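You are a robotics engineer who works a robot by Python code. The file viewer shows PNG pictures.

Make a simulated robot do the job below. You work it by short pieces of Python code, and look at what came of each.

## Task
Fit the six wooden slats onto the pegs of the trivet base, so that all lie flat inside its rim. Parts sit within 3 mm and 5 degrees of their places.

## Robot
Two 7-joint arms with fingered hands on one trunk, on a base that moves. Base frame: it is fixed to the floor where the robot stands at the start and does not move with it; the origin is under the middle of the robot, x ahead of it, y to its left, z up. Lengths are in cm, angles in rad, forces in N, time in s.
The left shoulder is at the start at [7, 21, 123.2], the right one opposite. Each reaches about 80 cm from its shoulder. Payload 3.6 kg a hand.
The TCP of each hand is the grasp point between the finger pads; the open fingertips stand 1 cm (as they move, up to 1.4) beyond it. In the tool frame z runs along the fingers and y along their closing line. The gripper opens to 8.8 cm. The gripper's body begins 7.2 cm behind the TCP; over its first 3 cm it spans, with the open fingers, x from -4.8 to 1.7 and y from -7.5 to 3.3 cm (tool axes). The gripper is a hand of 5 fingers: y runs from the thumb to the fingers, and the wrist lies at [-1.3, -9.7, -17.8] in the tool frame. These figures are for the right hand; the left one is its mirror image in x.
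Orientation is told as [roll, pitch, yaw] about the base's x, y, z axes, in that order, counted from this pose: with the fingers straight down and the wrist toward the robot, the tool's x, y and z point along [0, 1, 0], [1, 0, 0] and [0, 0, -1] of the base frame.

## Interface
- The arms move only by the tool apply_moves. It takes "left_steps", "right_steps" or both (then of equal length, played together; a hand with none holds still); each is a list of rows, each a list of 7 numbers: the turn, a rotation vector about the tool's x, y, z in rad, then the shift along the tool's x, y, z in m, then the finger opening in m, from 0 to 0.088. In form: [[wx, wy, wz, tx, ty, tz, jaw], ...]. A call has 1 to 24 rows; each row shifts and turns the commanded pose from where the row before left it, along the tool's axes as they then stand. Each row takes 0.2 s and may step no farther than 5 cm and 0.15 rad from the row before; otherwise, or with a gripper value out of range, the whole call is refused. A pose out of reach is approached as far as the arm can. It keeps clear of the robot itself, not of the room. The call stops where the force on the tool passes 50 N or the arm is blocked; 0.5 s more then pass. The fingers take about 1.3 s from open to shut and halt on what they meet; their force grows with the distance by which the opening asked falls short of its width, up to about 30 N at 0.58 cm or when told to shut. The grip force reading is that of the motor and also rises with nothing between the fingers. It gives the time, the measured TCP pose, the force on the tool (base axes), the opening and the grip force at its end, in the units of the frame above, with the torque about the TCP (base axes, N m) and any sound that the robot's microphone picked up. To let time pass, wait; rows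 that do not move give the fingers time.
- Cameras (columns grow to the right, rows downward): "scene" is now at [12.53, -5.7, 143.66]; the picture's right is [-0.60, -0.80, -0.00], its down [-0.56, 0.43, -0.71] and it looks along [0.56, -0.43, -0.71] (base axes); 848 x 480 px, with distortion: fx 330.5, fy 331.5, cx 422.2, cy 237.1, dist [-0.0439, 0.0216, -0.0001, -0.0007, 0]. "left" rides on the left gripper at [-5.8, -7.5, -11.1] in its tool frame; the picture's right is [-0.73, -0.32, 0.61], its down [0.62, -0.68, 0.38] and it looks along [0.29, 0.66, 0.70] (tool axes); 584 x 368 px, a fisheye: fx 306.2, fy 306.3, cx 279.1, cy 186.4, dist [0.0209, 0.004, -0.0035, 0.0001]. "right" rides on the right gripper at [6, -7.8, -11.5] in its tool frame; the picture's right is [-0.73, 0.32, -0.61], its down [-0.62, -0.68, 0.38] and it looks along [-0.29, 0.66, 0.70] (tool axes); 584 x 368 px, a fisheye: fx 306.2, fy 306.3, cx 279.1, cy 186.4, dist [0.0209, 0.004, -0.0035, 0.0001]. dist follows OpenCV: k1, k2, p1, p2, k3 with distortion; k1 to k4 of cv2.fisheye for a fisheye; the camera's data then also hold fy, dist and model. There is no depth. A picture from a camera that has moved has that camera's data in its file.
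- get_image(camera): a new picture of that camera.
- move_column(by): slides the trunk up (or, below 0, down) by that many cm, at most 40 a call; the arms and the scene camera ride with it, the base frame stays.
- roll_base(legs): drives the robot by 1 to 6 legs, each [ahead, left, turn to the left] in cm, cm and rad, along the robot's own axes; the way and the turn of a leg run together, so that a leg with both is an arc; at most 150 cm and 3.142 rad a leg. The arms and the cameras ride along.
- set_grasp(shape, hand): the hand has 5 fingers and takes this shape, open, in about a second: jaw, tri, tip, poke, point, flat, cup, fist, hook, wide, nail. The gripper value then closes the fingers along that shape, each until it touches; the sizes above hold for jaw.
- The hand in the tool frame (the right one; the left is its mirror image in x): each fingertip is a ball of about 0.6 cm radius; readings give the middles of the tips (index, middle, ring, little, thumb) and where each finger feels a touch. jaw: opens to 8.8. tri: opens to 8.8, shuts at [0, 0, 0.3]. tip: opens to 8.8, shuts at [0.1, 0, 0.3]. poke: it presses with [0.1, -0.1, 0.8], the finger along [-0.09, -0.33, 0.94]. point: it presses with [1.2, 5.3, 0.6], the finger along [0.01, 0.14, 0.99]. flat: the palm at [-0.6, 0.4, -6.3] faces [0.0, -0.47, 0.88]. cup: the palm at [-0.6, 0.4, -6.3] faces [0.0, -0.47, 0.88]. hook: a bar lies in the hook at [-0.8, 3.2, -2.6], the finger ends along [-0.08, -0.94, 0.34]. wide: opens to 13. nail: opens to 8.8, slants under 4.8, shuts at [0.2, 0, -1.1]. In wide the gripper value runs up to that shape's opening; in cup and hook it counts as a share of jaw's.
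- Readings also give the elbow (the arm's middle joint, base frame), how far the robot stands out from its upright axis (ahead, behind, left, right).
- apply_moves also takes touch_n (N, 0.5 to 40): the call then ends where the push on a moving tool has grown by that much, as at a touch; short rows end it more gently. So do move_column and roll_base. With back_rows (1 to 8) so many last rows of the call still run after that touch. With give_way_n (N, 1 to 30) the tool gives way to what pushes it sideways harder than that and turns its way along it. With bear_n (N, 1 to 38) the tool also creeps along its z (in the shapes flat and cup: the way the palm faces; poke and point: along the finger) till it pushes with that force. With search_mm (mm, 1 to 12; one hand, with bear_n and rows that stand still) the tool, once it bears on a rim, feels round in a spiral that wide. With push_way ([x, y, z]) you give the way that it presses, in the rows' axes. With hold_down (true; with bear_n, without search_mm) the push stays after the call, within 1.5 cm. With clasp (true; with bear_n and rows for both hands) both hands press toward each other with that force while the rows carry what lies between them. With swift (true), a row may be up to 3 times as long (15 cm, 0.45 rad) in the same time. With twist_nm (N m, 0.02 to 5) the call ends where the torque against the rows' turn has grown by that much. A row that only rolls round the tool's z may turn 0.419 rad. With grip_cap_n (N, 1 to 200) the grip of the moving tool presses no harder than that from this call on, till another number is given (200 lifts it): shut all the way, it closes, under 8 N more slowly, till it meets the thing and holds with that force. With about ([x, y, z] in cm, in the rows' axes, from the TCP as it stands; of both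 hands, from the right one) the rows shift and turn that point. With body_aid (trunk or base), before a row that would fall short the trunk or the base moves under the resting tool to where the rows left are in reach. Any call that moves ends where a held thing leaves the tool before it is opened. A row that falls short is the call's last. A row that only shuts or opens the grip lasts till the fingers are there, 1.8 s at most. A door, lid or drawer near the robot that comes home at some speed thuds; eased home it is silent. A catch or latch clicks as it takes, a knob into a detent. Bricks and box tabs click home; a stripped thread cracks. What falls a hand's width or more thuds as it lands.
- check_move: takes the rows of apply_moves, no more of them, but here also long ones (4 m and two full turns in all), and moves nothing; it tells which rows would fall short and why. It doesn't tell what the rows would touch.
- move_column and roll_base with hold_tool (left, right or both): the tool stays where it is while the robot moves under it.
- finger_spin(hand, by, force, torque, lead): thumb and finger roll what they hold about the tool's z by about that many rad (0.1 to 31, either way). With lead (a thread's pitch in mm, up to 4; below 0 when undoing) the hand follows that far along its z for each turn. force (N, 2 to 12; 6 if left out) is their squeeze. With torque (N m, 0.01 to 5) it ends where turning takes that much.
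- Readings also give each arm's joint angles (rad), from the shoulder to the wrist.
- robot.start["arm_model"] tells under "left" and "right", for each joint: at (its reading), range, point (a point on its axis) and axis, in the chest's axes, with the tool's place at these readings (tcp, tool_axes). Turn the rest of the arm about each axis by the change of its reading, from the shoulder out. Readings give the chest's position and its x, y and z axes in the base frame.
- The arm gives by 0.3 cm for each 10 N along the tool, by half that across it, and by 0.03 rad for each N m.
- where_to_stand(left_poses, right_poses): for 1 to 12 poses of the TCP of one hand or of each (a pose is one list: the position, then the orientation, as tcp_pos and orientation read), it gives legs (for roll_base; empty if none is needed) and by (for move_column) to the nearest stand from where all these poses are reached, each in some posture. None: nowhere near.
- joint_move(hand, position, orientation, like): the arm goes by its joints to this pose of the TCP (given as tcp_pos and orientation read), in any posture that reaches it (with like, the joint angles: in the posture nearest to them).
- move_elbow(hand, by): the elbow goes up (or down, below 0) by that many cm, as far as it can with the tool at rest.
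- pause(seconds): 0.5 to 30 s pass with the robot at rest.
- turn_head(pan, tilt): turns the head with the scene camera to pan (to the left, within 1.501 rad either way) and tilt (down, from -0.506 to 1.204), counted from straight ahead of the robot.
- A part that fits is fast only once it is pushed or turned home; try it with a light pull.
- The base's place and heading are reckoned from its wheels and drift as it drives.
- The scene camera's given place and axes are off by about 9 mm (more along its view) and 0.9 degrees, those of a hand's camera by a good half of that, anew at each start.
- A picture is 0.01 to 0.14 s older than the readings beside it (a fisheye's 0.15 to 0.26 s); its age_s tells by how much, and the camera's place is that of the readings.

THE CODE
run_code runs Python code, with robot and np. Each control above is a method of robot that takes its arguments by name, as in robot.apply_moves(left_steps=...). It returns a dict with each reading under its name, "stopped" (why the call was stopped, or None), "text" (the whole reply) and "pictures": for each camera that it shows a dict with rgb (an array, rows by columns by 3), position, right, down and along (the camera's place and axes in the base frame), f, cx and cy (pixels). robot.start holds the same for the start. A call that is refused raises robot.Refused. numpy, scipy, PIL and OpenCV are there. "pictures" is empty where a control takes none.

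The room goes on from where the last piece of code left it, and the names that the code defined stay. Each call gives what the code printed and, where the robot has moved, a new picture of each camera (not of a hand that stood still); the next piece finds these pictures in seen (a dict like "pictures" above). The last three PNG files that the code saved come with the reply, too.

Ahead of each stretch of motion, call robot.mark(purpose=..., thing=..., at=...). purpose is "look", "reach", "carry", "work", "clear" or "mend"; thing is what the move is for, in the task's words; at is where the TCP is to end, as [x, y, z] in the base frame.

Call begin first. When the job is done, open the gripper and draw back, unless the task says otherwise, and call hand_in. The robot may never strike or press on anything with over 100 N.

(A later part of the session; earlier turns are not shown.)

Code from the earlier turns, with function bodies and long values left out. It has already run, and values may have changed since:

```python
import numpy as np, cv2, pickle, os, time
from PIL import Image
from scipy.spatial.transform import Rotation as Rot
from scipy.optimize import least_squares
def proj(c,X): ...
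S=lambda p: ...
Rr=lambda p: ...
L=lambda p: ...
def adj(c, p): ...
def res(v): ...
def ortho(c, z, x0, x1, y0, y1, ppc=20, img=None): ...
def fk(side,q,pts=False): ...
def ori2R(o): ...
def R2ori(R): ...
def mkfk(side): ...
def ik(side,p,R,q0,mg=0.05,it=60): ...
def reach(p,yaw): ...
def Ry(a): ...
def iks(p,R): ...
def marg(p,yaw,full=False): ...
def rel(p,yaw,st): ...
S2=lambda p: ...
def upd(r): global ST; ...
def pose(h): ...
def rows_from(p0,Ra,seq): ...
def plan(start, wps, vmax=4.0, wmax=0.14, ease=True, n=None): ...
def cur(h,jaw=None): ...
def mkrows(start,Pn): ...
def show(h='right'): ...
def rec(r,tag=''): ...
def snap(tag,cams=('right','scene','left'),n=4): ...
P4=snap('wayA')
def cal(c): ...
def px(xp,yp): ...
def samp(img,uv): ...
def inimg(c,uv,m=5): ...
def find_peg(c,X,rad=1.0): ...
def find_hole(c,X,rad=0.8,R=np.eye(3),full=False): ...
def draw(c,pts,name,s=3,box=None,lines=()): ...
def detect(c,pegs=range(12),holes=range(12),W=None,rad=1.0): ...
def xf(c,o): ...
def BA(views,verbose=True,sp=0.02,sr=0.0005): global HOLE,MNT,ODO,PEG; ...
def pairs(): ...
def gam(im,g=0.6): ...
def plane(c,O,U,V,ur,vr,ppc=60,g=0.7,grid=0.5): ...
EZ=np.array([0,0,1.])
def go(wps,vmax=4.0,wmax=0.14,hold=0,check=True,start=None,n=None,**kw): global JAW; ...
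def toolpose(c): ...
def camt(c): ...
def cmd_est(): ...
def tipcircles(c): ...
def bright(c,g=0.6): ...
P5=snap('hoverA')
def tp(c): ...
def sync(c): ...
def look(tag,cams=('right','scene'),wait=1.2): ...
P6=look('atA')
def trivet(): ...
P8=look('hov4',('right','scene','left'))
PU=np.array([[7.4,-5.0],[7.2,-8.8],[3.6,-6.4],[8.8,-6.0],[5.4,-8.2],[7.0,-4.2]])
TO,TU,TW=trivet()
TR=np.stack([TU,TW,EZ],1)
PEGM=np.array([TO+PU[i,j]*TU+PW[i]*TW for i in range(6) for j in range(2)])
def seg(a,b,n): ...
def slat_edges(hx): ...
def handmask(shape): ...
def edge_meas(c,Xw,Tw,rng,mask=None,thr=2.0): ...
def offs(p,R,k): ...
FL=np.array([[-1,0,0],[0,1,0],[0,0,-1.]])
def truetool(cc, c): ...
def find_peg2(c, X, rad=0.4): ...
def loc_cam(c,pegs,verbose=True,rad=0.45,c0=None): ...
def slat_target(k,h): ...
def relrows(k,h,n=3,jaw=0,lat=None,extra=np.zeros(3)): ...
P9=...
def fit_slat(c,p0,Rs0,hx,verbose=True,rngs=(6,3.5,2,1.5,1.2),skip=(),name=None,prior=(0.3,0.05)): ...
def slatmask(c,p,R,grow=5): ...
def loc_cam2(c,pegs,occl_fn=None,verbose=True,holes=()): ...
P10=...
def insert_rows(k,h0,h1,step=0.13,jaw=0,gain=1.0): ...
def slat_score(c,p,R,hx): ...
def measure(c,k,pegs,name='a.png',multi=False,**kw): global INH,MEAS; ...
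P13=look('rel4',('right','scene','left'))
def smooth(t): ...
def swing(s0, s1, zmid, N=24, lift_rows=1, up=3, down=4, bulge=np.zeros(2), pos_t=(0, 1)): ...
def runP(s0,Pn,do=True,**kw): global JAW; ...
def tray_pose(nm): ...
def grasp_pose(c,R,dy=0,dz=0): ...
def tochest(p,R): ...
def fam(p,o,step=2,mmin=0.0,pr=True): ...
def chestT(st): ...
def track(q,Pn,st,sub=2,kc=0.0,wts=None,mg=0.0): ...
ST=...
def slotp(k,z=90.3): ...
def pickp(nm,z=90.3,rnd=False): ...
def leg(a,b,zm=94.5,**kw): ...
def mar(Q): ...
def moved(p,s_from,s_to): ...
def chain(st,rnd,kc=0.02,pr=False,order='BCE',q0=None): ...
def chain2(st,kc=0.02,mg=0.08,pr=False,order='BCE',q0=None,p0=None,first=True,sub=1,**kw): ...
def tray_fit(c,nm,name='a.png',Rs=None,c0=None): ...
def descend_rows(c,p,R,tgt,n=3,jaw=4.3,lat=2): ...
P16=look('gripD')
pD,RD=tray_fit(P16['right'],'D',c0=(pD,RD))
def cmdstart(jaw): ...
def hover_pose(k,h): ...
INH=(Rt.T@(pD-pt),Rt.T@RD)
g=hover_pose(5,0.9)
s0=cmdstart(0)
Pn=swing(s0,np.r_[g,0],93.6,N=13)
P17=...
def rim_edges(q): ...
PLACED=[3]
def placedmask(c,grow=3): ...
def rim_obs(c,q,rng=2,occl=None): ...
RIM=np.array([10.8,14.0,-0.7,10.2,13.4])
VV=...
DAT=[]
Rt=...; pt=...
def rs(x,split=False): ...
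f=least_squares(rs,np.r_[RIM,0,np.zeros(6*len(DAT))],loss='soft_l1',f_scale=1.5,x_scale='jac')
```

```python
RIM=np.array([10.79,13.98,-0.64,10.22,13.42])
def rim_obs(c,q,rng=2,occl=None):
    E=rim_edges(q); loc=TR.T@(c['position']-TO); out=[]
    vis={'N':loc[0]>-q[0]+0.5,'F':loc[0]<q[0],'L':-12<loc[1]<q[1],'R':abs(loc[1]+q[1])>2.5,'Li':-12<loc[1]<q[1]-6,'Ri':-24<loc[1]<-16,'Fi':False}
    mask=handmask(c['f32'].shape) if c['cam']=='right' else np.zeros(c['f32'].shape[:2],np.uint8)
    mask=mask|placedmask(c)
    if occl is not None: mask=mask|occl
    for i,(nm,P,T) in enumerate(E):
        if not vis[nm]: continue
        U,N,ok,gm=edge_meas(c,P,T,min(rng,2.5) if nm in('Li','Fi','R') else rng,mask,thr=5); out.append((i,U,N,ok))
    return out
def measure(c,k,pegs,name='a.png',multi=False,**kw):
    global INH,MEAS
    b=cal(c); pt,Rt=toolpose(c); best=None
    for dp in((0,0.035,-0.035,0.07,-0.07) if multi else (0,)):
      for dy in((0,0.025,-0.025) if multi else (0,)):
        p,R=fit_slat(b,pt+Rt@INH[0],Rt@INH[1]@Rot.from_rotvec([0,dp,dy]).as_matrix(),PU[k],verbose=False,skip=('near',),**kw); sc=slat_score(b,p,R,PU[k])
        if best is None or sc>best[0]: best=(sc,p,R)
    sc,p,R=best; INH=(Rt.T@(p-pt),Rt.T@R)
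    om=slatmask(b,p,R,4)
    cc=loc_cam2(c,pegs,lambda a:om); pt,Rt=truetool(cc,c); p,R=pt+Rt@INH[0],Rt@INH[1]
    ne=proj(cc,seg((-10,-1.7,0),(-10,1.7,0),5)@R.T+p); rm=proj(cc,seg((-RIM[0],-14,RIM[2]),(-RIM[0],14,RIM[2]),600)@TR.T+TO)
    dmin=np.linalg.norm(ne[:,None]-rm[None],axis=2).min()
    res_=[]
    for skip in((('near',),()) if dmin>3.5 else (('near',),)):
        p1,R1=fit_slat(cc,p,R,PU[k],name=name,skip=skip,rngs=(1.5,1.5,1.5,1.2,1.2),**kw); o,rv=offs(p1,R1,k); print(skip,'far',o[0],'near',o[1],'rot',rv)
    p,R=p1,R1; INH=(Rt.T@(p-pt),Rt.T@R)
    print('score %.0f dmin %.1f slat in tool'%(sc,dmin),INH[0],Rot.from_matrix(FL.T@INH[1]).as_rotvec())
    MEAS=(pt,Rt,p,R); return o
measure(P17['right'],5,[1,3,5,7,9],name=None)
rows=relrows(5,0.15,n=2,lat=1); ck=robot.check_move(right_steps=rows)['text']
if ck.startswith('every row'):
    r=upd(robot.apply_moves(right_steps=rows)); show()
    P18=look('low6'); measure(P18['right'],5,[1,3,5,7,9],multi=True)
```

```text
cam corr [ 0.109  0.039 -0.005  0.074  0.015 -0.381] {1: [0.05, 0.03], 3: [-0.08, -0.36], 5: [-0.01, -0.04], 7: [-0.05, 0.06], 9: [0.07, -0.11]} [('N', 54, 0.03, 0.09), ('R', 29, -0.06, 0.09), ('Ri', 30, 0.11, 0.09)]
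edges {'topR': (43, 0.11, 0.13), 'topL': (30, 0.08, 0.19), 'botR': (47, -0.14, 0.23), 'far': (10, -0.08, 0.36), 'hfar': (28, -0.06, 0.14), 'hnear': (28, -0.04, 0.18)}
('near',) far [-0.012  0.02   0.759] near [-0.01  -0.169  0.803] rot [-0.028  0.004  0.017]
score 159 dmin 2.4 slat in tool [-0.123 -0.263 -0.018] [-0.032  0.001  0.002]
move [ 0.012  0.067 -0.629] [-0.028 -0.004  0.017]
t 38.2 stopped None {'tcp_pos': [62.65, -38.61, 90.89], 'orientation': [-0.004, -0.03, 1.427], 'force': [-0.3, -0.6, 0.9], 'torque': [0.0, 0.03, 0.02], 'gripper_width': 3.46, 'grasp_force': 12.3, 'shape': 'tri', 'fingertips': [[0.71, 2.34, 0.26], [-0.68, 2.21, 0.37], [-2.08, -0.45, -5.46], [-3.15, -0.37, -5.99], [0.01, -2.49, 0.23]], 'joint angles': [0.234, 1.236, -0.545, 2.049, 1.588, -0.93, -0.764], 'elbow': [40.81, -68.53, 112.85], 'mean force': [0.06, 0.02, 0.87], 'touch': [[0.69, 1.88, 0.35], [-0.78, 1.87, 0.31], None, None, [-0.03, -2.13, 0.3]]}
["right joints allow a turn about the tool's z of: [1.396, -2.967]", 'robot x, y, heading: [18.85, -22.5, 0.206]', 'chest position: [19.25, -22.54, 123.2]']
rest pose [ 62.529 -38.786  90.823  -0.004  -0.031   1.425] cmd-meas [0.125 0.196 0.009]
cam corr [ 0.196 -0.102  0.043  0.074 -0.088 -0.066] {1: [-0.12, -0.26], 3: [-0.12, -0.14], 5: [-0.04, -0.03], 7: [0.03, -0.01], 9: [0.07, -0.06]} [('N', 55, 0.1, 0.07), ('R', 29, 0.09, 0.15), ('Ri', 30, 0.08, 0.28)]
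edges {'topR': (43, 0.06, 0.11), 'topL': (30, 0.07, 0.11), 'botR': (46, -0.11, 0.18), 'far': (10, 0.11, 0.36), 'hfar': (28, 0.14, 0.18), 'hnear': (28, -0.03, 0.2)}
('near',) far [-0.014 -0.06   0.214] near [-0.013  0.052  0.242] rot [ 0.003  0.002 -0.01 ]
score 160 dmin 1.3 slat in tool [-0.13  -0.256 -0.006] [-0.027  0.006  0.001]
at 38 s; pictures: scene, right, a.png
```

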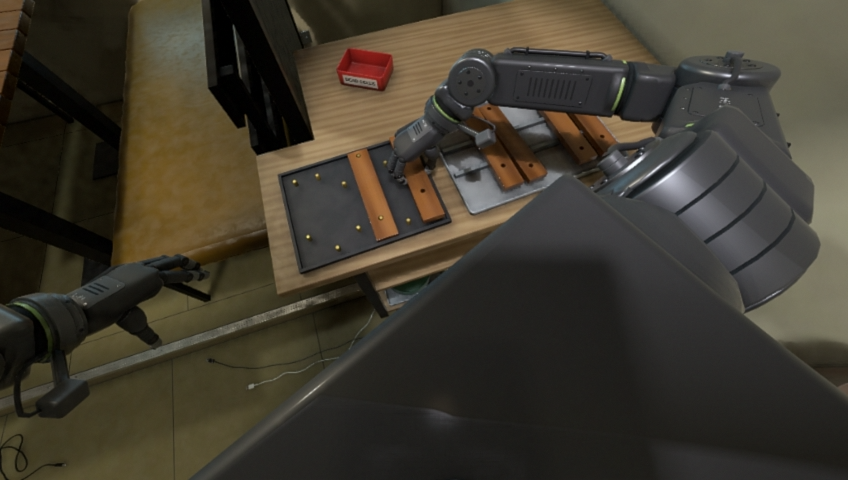

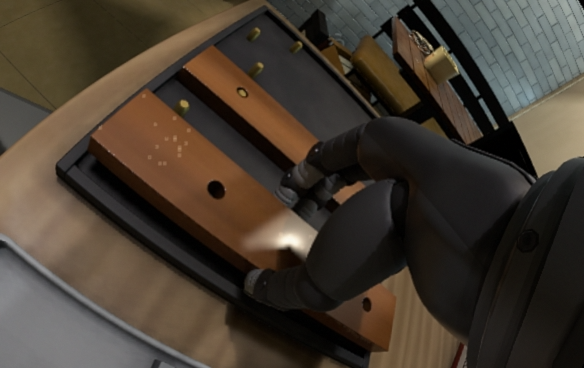

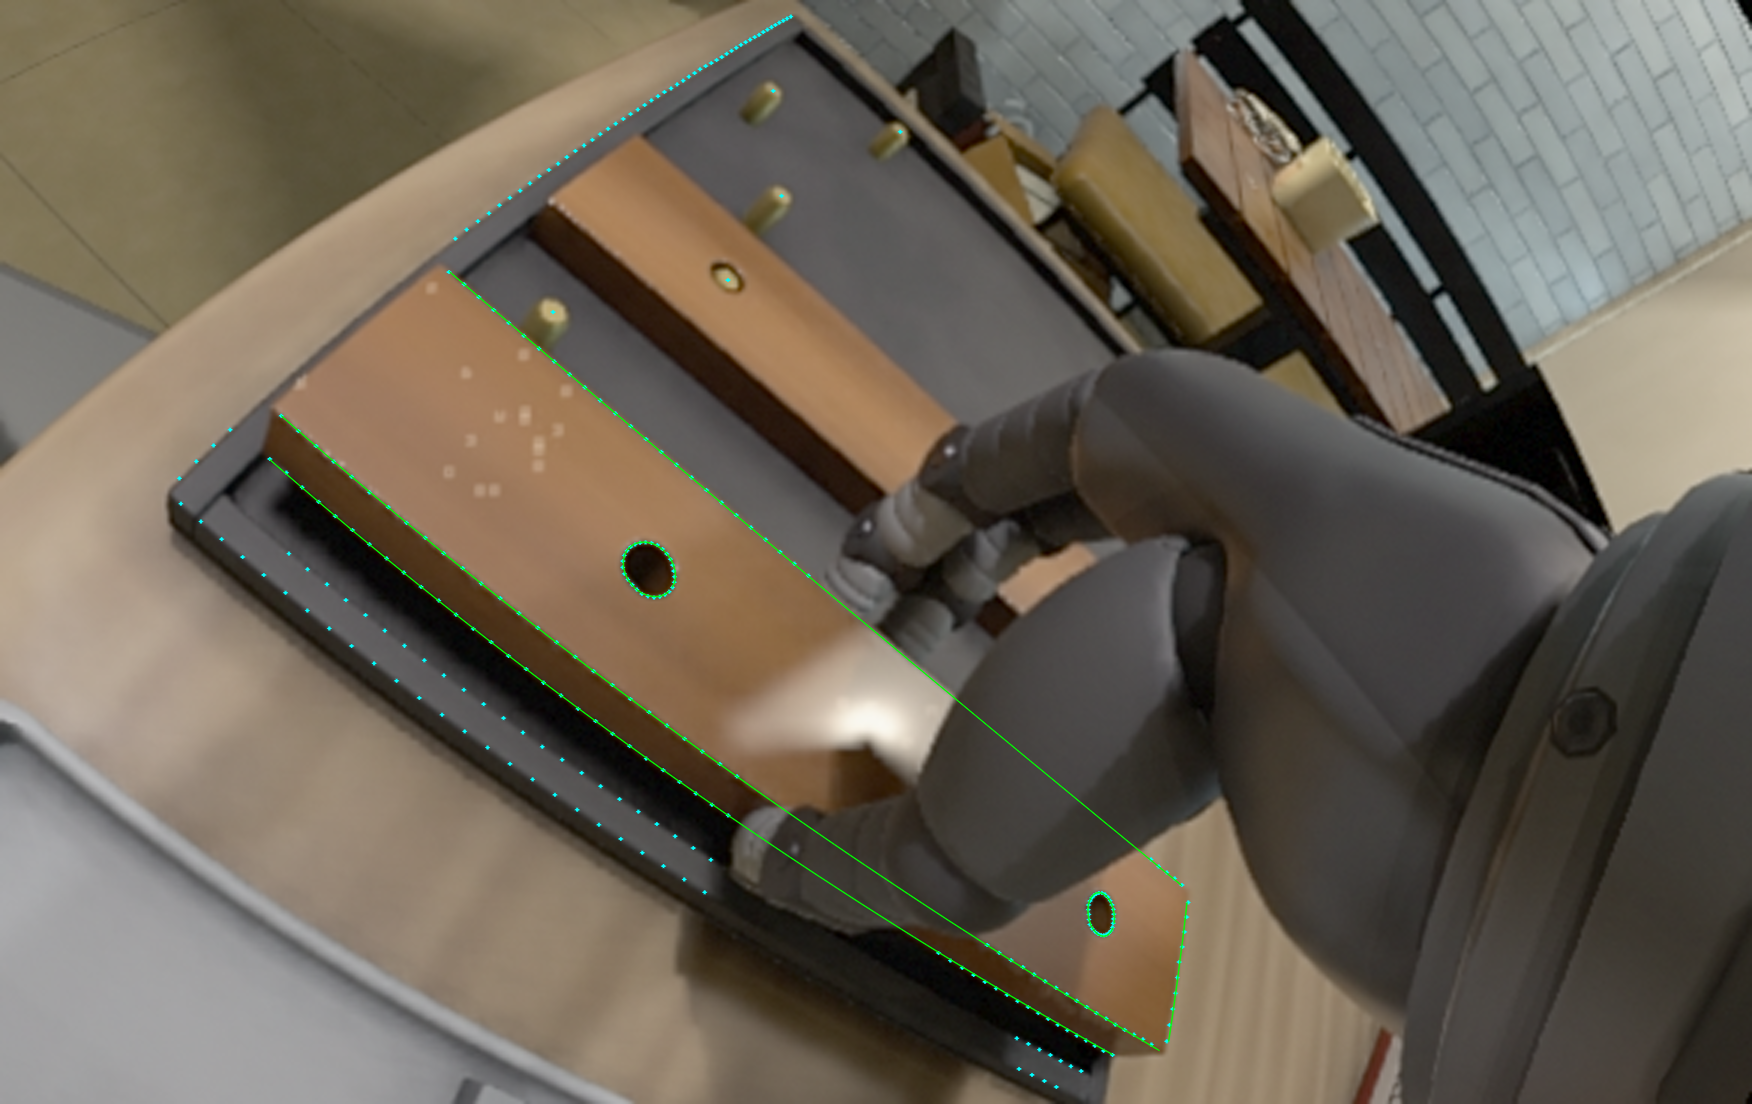

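```python
def down_rows(dz,n,k,gain=0.6):
    pt,Rt,p,R=MEAS; h=((p-slat_target(k,0)[0])@EZ); ps,Rs=slat_target(k,h); R1=Rs@INH[1].T; p1=ps-R1@INH[0]
    rv=Rot.from_matrix(Rt.T@R1).as_rotvec()*gain; d=(p1-pt)*gain; R1=Rt@Rot.from_rotvec(rv).as_matrix(); print('corr',TR.T@d,rv)
    return rows_from(pt,Rt,[(pt+d-EZ*dz*a,R1,0) for a in np.r_[0.08,np.linspace(0.08,1,n)[1:]]])
r=upd(robot.apply_moves(right_steps=down_rows(0.95,6,5),touch_n=4)); show()
P19=look('in6'); measure(P19['right'],5,[1,3,5,7,9],multi=True)
```

```text
corr [ 0.005 -0.005 -0.001] [ 0.002 -0.001 -0.006]
t 39.8 stopped stopped in row 6 (right hand): the force on the tool changed by as much as was asked; the commanded pose now lies on the row's line, as far along as the tool got {'tcp_pos': [62.59, -38.73, 90.4], 'orientation': [-0.003, -0.027, 1.437], 'force': [-0.4, -1.9, -0.7], 'torque': [-0.03, 0.02, 0.0], 'gripper_width': 3.43, 'grasp_force': 12.8, 'shape': 'tri', 'fingertips': [[0.63, 2.26, 0.25], [-0.71, 2.21, 0.3], [-2.08, -0.45, -5.46], [-3.15, -0.37, -5.99], [-0.01, -2.44, 0.29]], 'joint angles': [0.23, 1.227, -0.552, 2.04, 1.585, -0.934, -0.778], 'elbow': [40.81, -68.49, 112.33], 'mean force': [0.06, 0.02, 0.87], 'touch': [[0.76, 1.86, 0.35], [-0.71, 1.9, 0.26], None, None, [0.03, -2.1, 0.3]]}
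["right joints allow a turn about the tool's z of: [1.396, -2.967]", 'robot x, y, heading: [18.85, -22.5, 0.206]', 'chest position: [19.25, -22.57, 123.19]', "stopped in row 6 (right hand): the force on the tool changed by as much as was asked; the commanded pose now lies on the row's line, as far along as the tool got"]
rest pose [ 62.623 -38.684  90.303  -0.001  -0.028   1.434] cmd-meas [-0.     0.029  0.108]
cam corr [-0.039 -0.054 -0.004 -0.049 -0.139 -0.13 ] {1: [-0.17, -0.09], 3: [-0.0, -0.06], 5: [-0.21, -0.13], 7: [0.09, 0.14], 9: [0.03, -0.15]} [('N', 56, 0.09, 0.09), ('R', 41, -0.08, 0.17), ('Ri', 33, 0.13, 0.32)]
edges {'topR': (43, 0.05, 0.1), 'topL': (30, 0.02, 0.1), 'botR': (47, -0.06, 0.17), 'far': (10, -0.0, 0.28), 'hfar': (28, 0.04, 0.17), 'hnear': (26, -0.11, 0.16)}
('near',) far [-0.051 -0.026 -0.424] near [-0.051 -0.056 -0.49 ] rot [ 0.006 -0.006  0.003]
edges {'topR': (43, 0.1, 0.12), 'topL': (31, 0.06, 0.08), 'botR': (46, -0.37, 0.14), 'near': (16, -0.07, 0.16), 'far': (10, 0.01, 0.22), 'hfar': (28, 0.04, 0.16), 'hnear': (26, -0.25, 0.17)}
() far [-0.021  0.006 -0.448] near [-0.021  0.016 -0.577] rot [ 0.017 -0.012 -0.001]
score 151 dmin 4.9 slat in tool [-0.169 -0.226  0.088] [-0.009 -0.011  0.001]
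at 40 s; pictures: scene, right, a.png
```

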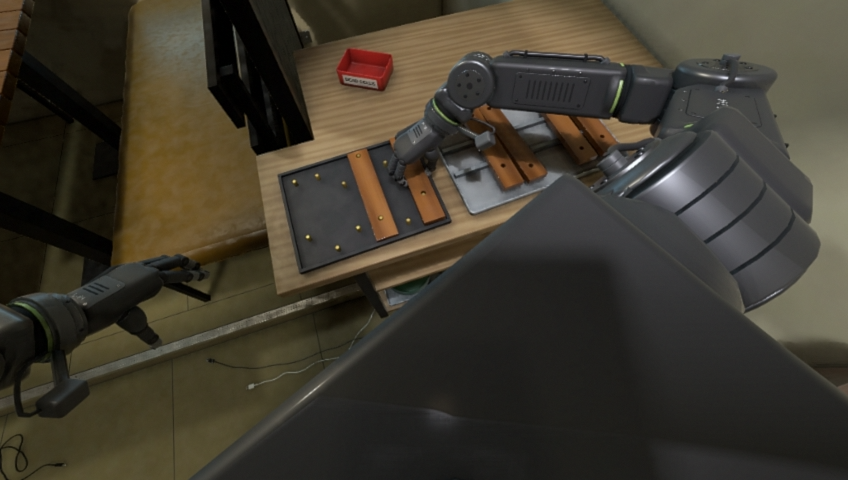

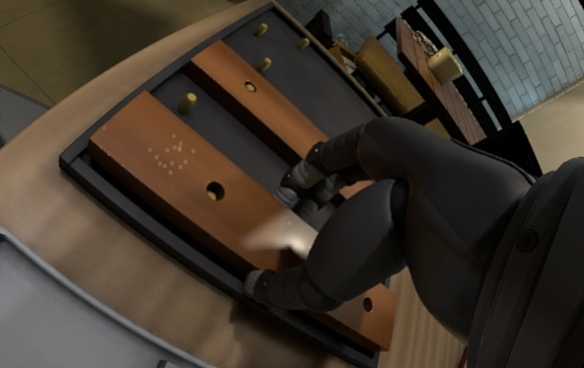

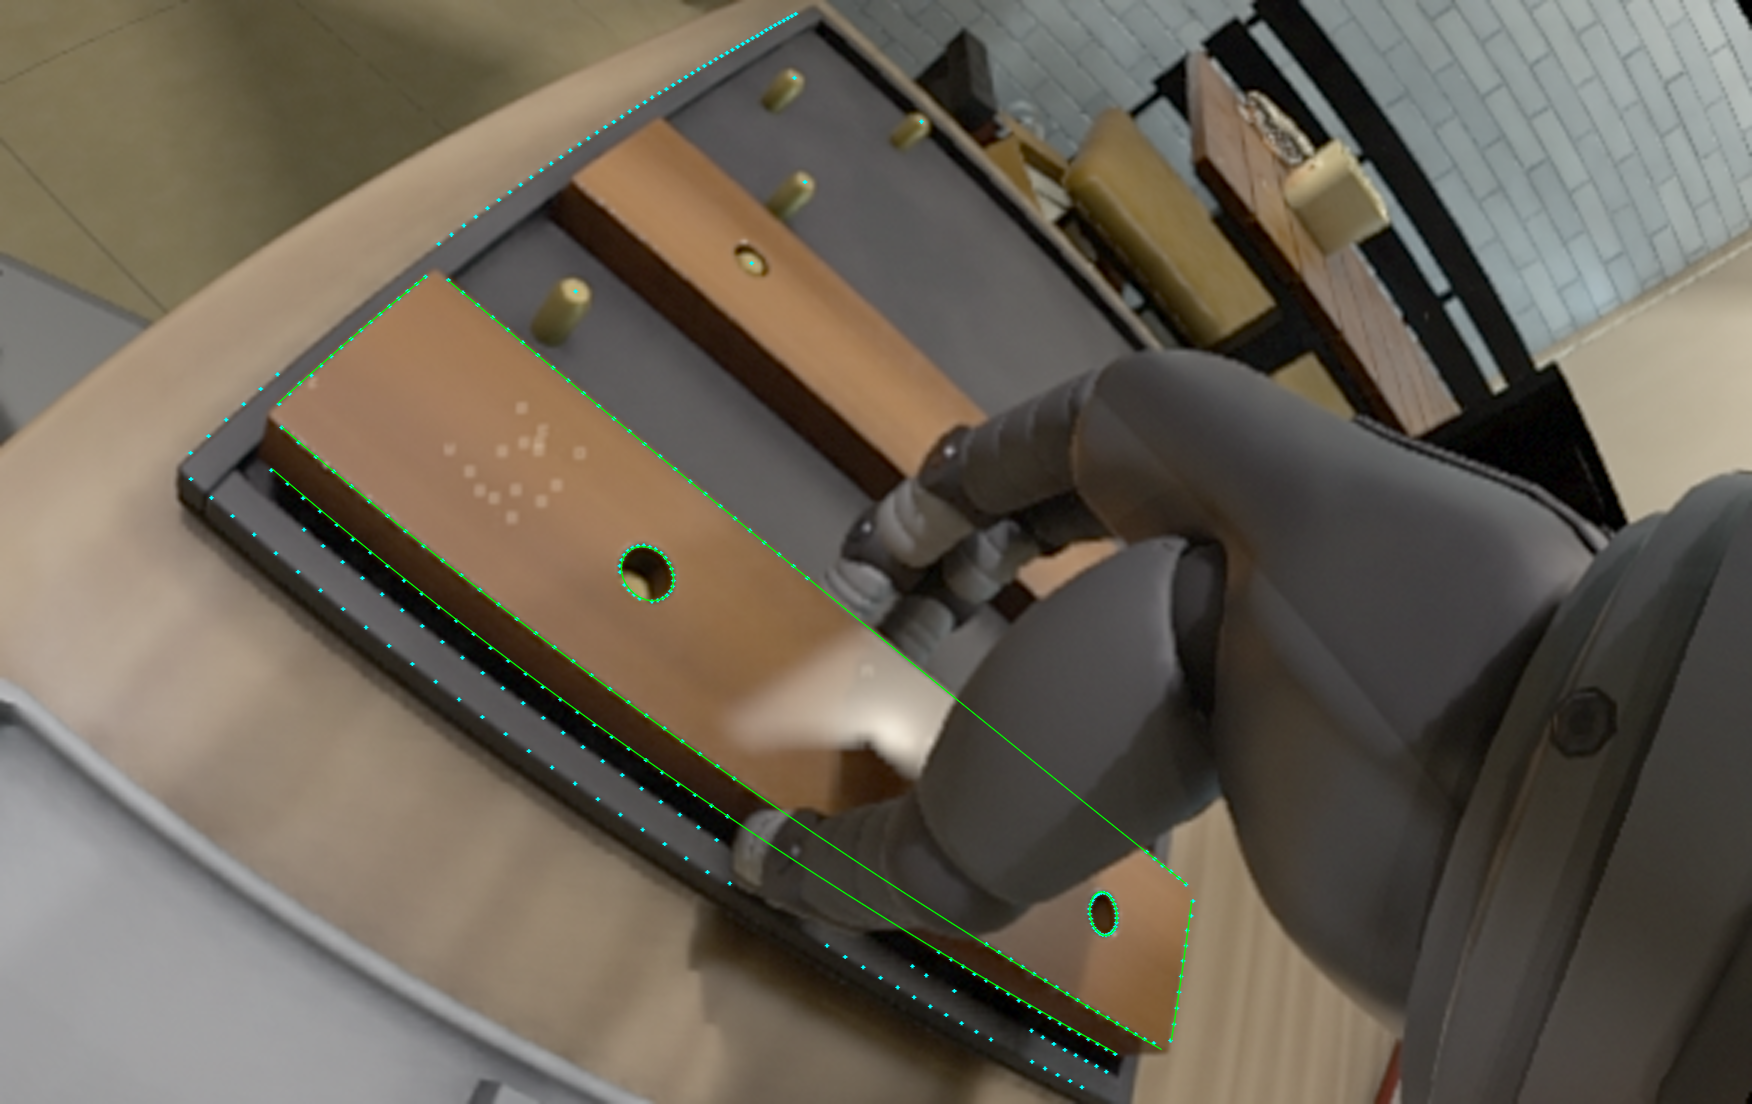

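```python
robot.mark(purpose="clear",thing="second wooden slat",at=[62.6,-38.7,93.5])
r=upd(robot.apply_moves(right_steps=[[0,0,0,0,0,0,0.047]])); JAW=4.7; show()
P20=look('rel6'); INH=(INH[0]+np.array([0,0,0.65]),INH[1]); o=measure(P20['right'],5,[1,3,5,7,9],multi=True)
c,R=tray_pose('F'); g=grasp_pose(c,R,dy=0.15,dz=2.2)
s0=cmdstart(JAW); Pn=swing(s0,np.r_[g,4.3],93.6,N=17); runP(s0,np.vstack([Pn,Pn[-1]-[0,0,2.3,0,0,0,0]]),do=False)
```

```text
t 41.4 stopped None {'tcp_pos': [62.58, -38.51, 90.47], 'orientation': [-0.003, -0.028, 1.437], 'force': [-0.7, 0.4, -0.5], 'torque': [0.01, -0.02, -0.02], 'gripper_width': 4.74, 'grasp_force': 0.0, 'shape': 'tri', 'fingertips': [[0.63, 2.93, 0.35], [-0.74, 2.84, 0.3], [-2.16, -0.59, -4.65], [-3.06, -0.62, -5.29], [0.0, -3.15, 0.28]], 'joint angles': [0.23, 1.223, -0.552, 2.039, 1.583, -0.932, -0.78], 'elbow': [40.83, -68.19, 112.29], 'mean force': [0.24, -0.57, 0.05], 'touch': [[0.76, 1.86, 0.35], [-0.71, 1.9, 0.26], None, None, [0.03, -2.1, 0.3]]}
["right joints allow a turn about the tool's z of: [1.396, -2.967]", 'robot x, y, heading: [18.85, -22.5, 0.206]', 'chest position: [19.24, -22.52, 123.2]']
rest pose [ 62.592 -38.743  90.407  -0.002  -0.029   1.435] cmd-meas [0.044 0.119 0.022]
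cam corr [-0.096 -0.084  0.195  0.015 -0.004 -0.039] {1: [-0.01, -0.15], 3: [0.0, -0.14], 5: [-0.1, 0.04], 7: [-0.07, 0.02], 9: [0.08, -0.16]} [('N', 54, 0.1, 0.08), ('R', 42, 0.03, 0.22)]
edges {'topR': (44, 0.06, 0.2), 'topL': (39, 0.04, 0.17), 'botR': (49, -0.03, 0.15), 'far': (7, -0.03, 0.9), 'hfar': (14, -0.13, 0.52), 'hnear': (23, 0.37, 0.49)}
('near',) far [-0.201 -0.628 -0.392] near [-0.201 -0.673 -0.311] rot [-0.1    0.007  0.004]
score 138 dmin 0.2 slat in tool [-0.024 -0.847 -0.143] [-0.128  0.009  0.007]
18 rows [0.003 0.036] ok
at 41 s; pictures: scene, right, a.png
```

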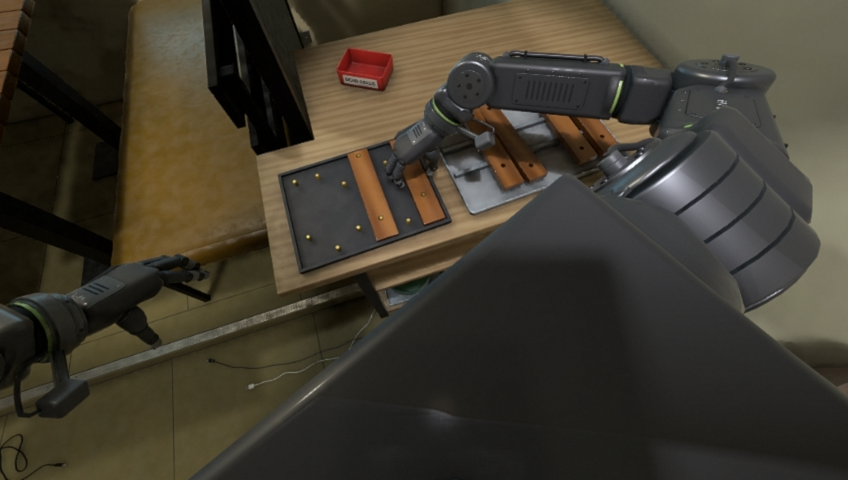

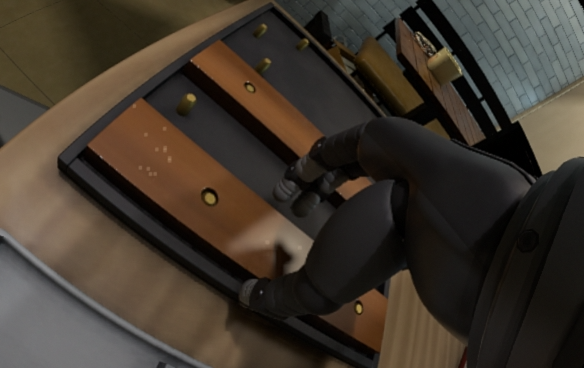

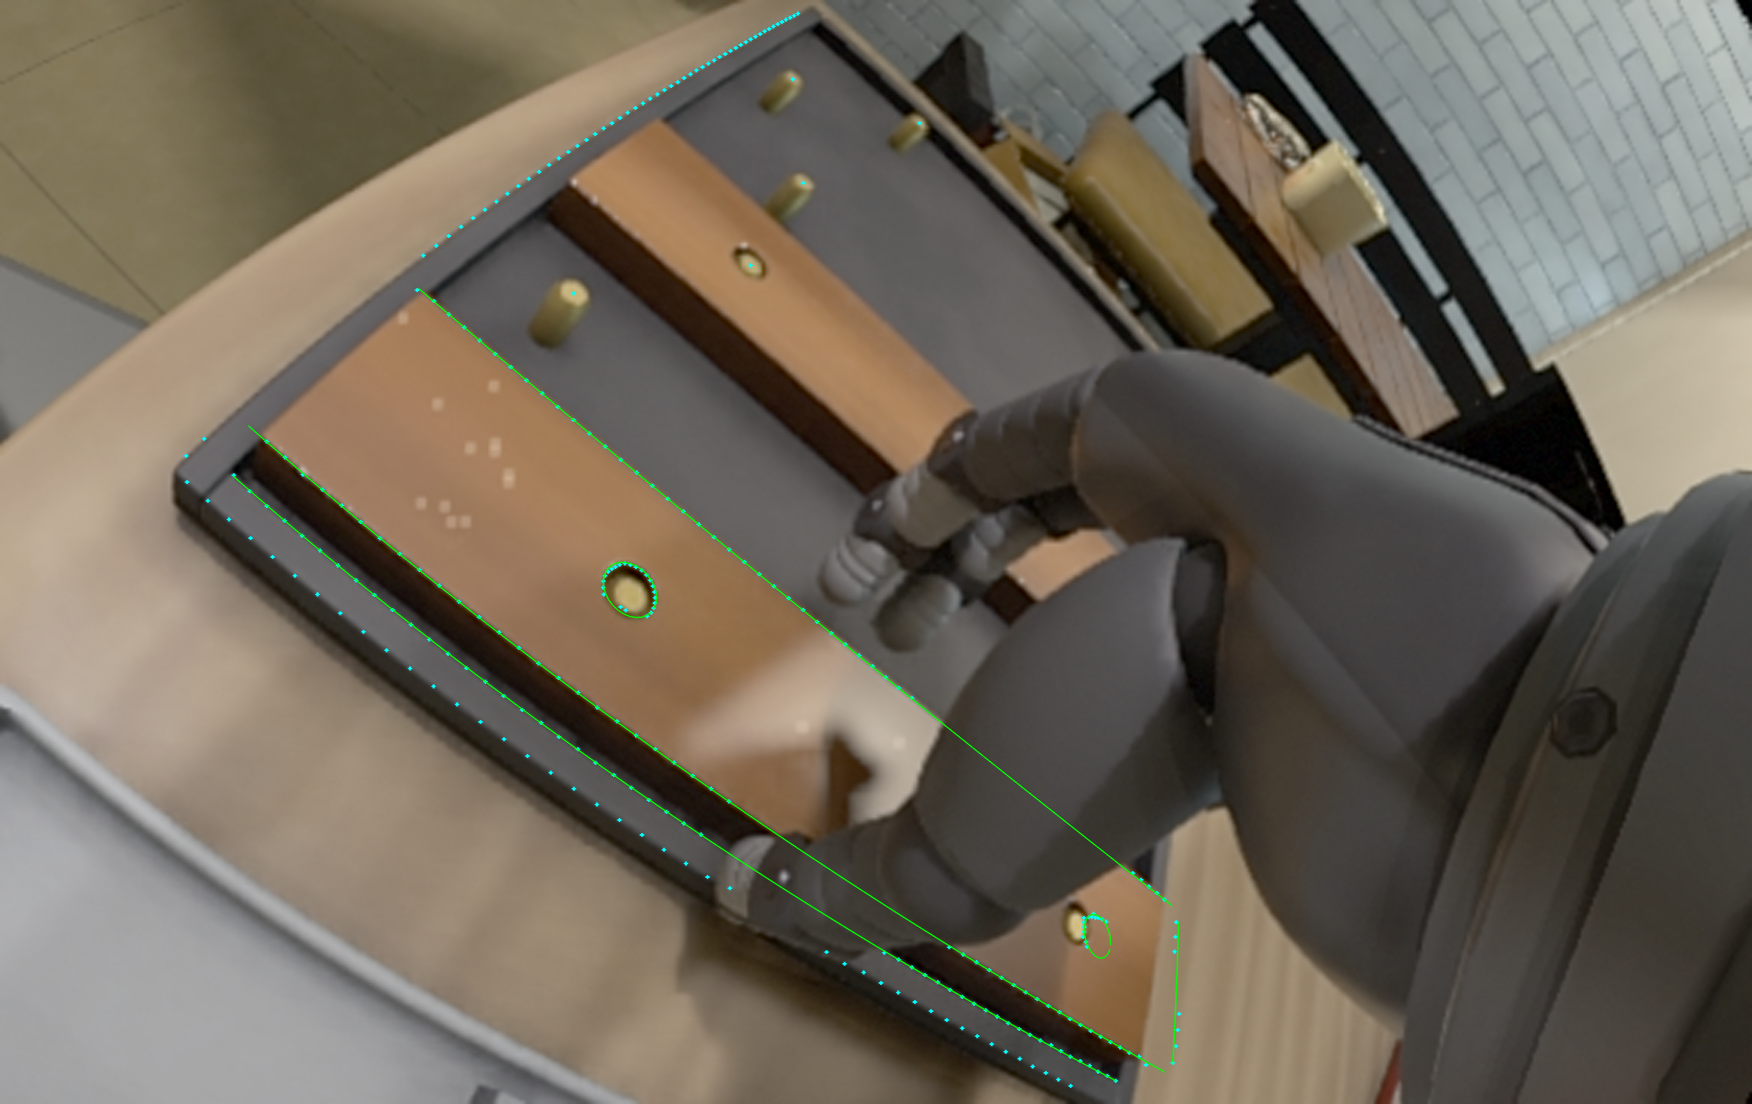

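```python
PLACED=[3,5]
def seated(c,k,pegs,name='a.png'):
    c['placed']=list(PLACED); cc=loc_cam2(c,pegs); ps,Rs=slat_target(k,-1.16)
    p,R=fit_slat(cc,ps,Rs,PU[k],name=name,skip=('botR','hfar','hnear'),rngs=(2,2,1.5,1.5),prior=(0.1,0.01)); o,rv=offs(p,R,k); print('slot',k+1,'far',o[0],'near',o[1],'rot',rv); return o
seated(P20['right'],5,[1,3,5,7,9,11],name='b.png')
robot.mark(purpose="mend",thing="nudged wooden slat on the tray",at=[60.7,-64.2,91.4])
s0=cmdstart(JAW); Pn=swing(s0,[60.9,-62.35,92.2,0,0,1.454,4.7],93.2,N=11,down=3)
if runP(s0,Pn):
    r=upd(robot.apply_moves(right_steps=[[0,0,0,0,0,0.003,0.047]]*4,touch_n=2.5)); show()
    P21=look('touchC'); pC,RC=tray_fit(P21['right'],'C',c0=(np.array([61.2,-59.5,90.45]),ori2R([0,0,1.454+0.06-np.pi])@FL))
```

```text
cam corr [-0.102 -0.087  0.196  0.009  0.009 -0.039] {1: [-0.01, -0.16], 3: [0.0, -0.14], 5: [-0.1, 0.05], 7: [-0.06, 0.03], 9: [0.1, -0.14], 11: [0.01, -0.56]} [('N', 66, 0.08, 0.08), ('R', 42, 0.05, 0.21)]
edges {'topR': (46, 0.03, 0.14), 'topL': (40, -0.02, 0.06), 'near': (16, -0.0, 0.11), 'far': (10, -0.03, 0.11)}
slot 6 far [-0.02   0.03  -1.204] near [-0.02   0.03  -1.195] rot [ 0.     0.001 -0.   ]
11 rows [0.005 0.035] ok
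target [ 60.9   -62.35   92.2     0.      0.      1.454   4.7  ]
t 44.1 stopped None {'tcp_pos': [61.21, -62.52, 92.27], 'orientation': [-0.003, -0.008, 1.459], 'force': [0.4, -0.1, -0.2], 'torque': [0.02, 0.01, 0.01], 'gripper_width': 4.74, 'grasp_force': 0.1, 'shape': 'tri', 'fingertips': [[0.63, 2.93, 0.35], [-0.74, 2.84, 0.3], [-2.16, -0.59, -4.65], [-3.13, -0.69, -5.21], [0.0, -3.15, 0.28]], 'joint angles': [0.148, 1.775, -0.824, 1.621, 2.615, -0.946, -1.901], 'elbow': [37.54, -71.49, 127.52], 'mean force': [0.24, -0.57, 0.05], 'touch': [[0.76, 1.86, 0.35], [-0.71, 1.9, 0.26], None, None, [0.03, -2.1, 0.3]]}
["right joints allow a turn about the tool's z of: [1.745, -0.524]", 'robot x, y, heading: [18.85, -22.5, 0.206]', 'chest position: [19.12, -22.7, 123.22]']
t 45.3 stopped stopped in row 3 (right hand): the force on the tool changed by as much as was asked; the commanded pose now lies on the row's line, as far along as the tool got {'tcp_pos': [61.2, -62.39, 91.77], 'orientation': [-0.004, -0.007, 1.46], 'force': [0.0, -1.2, 0.1], 'torque': [-0.02, -0.02, 0.01], 'gripper_width': 4.75, 'grasp_force': 0.1, 'shape': 'tri', 'fingertips': [[0.63, 2.93, 0.35], [-0.74, 2.84, 0.3], [-2.16, -0.59, -4.65], [-3.13, -0.69, -5.21], [0.0, -3.15, 0.28]], 'joint angles': [0.147, 1.763, -0.824, 1.614, 2.602, -0.942, -1.897], 'elbow': [37.54, -71.39, 127.41], 'mean force': [0.24, -0.57, 0.05], 'touch': [[0.76, 1.86, 0.35], [-0.71, 1.9, 0.26], None, None, [0.03, -2.1, 0.3]]}
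["right joints allow a turn about the tool's z of: [1.745, -0.524]", 'robot x, y, heading: [18.85, -22.5, 0.206]', 'chest position: [19.11, -22.69, 123.22]', "stopped in row 3 (right hand): the force on the tool changed by as much as was asked; the commanded pose now lies on the row's line, as far along as the tool got"]
rest pose [ 61.09  -62.417  91.621  -0.003  -0.006   1.459] cmd-meas [-0.086  0.101  0.188]
edges {'topR': (40, 0.02, 0.24), 'topL': (28, 0.01, 0.09), 'near': (16, 0.02, 0.08), 'far': (3, 0.06, 0.19), 'hnear': (28, -0.02, 0.11)}
C on tray [ 61.176 -59.442  90.373] [-0.     0.003  1.513] in tool [0.25  2.959 1.265] [-0.008  0.003  0.054]
at 45 s; pictures: scene, right, b.png, a.png
```

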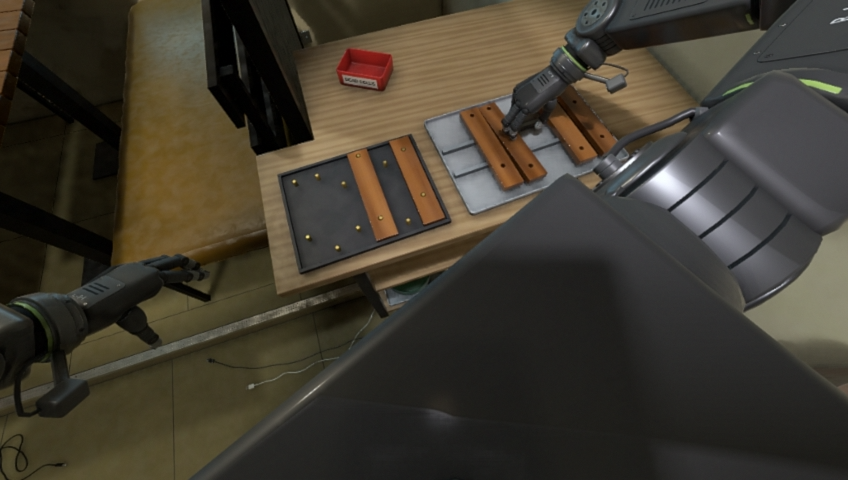

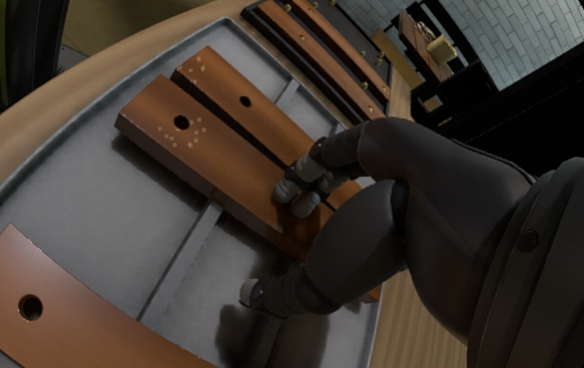

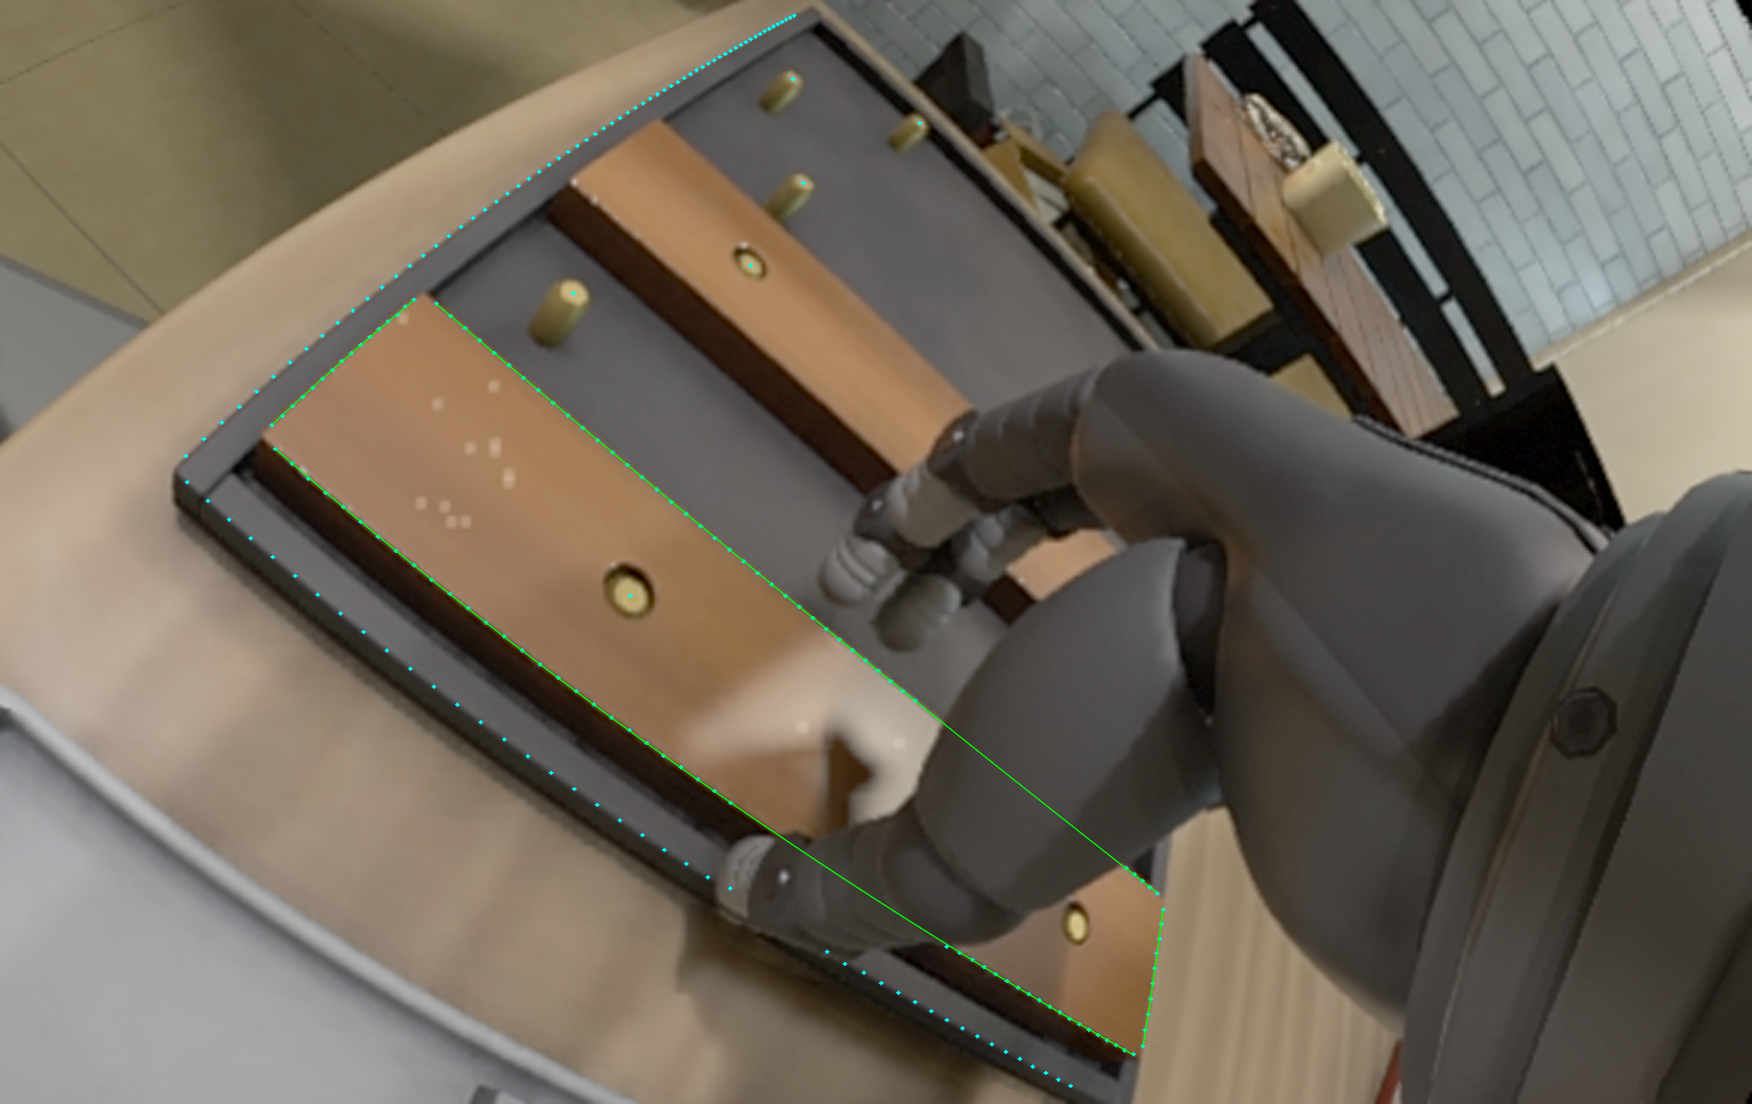

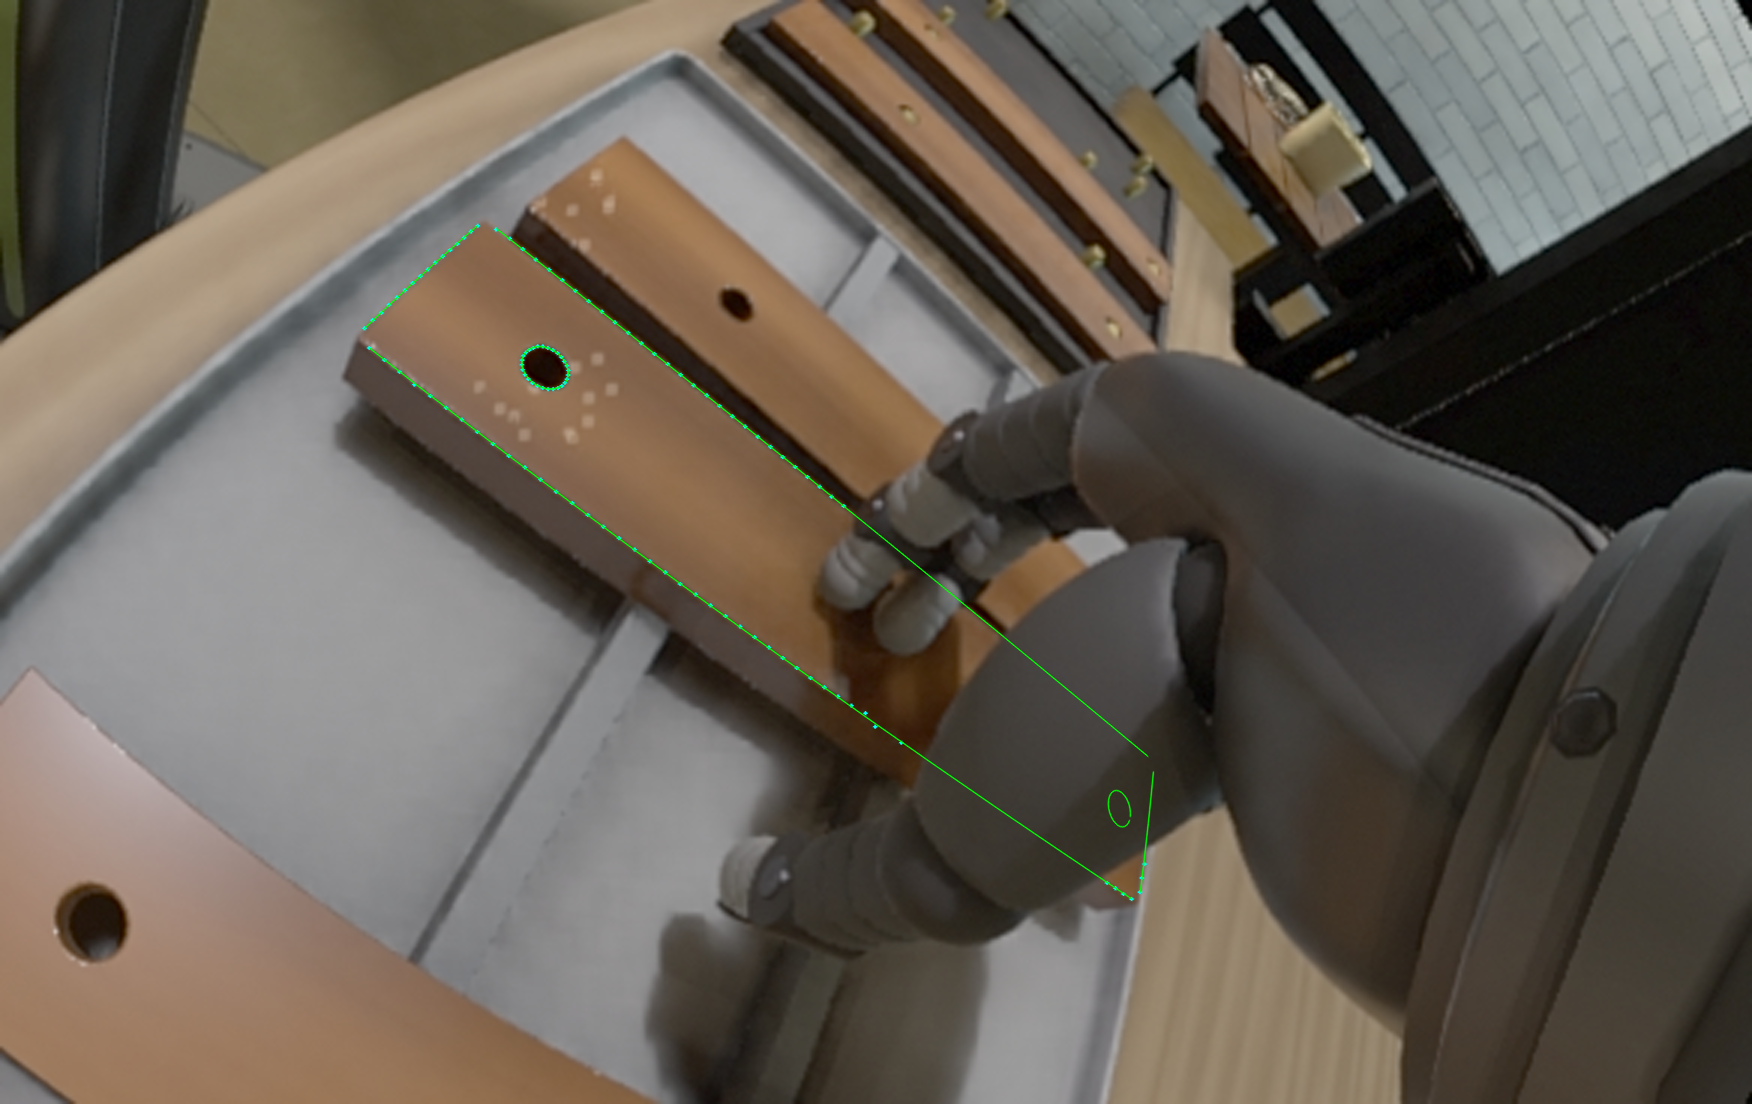

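```python
def upd(r):
    global ST
    ST={**{k:v for k,v in ST.items() if k not in('right_touch','right_mean force')},**{k:v for k,v in r.items() if k!='pictures'}}; return r
rows=[[0,0,0,0,0,0,0.047]]*2+[[0,0,0,0,-0.0045,0,0.047]]*4
r=upd(robot.apply_moves(right_steps=rows,bear_n=3)); show()
P22=look('dragC'); pC,RC=tray_fit(P22['right'],'C',c0=(pC-1.7*RC[:,1],RC))
```

```text
t 47.0 stopped None {'tcp_pos': [61.0, -64.06, 91.89], 'orientation': [-0.006, -0.01, 1.459], 'force': [0.6, 0.8, 4.7], 'torque': [0.14, -0.01, 0.0], 'gripper_width': 4.72, 'grasp_force': 0.0, 'shape': 'tri', 'fingertips': [[0.68, 2.99, 0.32], [-0.66, 3.02, 0.36], [-2.16, -0.59, -4.65], [-3.13, -0.69, -5.21], [0.0, -3.15, 0.28]], 'joint angles': [0.159, 1.761, -0.852, 1.555, 2.635, -0.984, -1.957], 'elbow': [37.28, -71.35, 126.94], 'touch': [None, [-0.83, 2.89, 1.02], None, None, None]}
["right joints allow a turn about the tool's z of: [1.745, -0.349]", 'robot x, y, heading: [18.85, -22.49, 0.206]', 'chest position: [19.1, -22.58, 123.24]']
rest pose [ 60.936 -64.222  91.624  -0.005  -0.01    1.46 ] cmd-meas [-0.008  0.002 -0.013]
edges {'topR': (38, 0.02, 0.16), 'topL': (28, 0.01, 0.17), 'near': (16, -0.01, 0.38), 'far': (2, 0.01, 0.08)}
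C on tray [ 60.596 -61.084  90.604] [-0.006  0.021  1.498] in tool [0.69  3.07  1.049] [-0.031 -0.001  0.038]
at 47 s; pictures: scene, right, a.png
```

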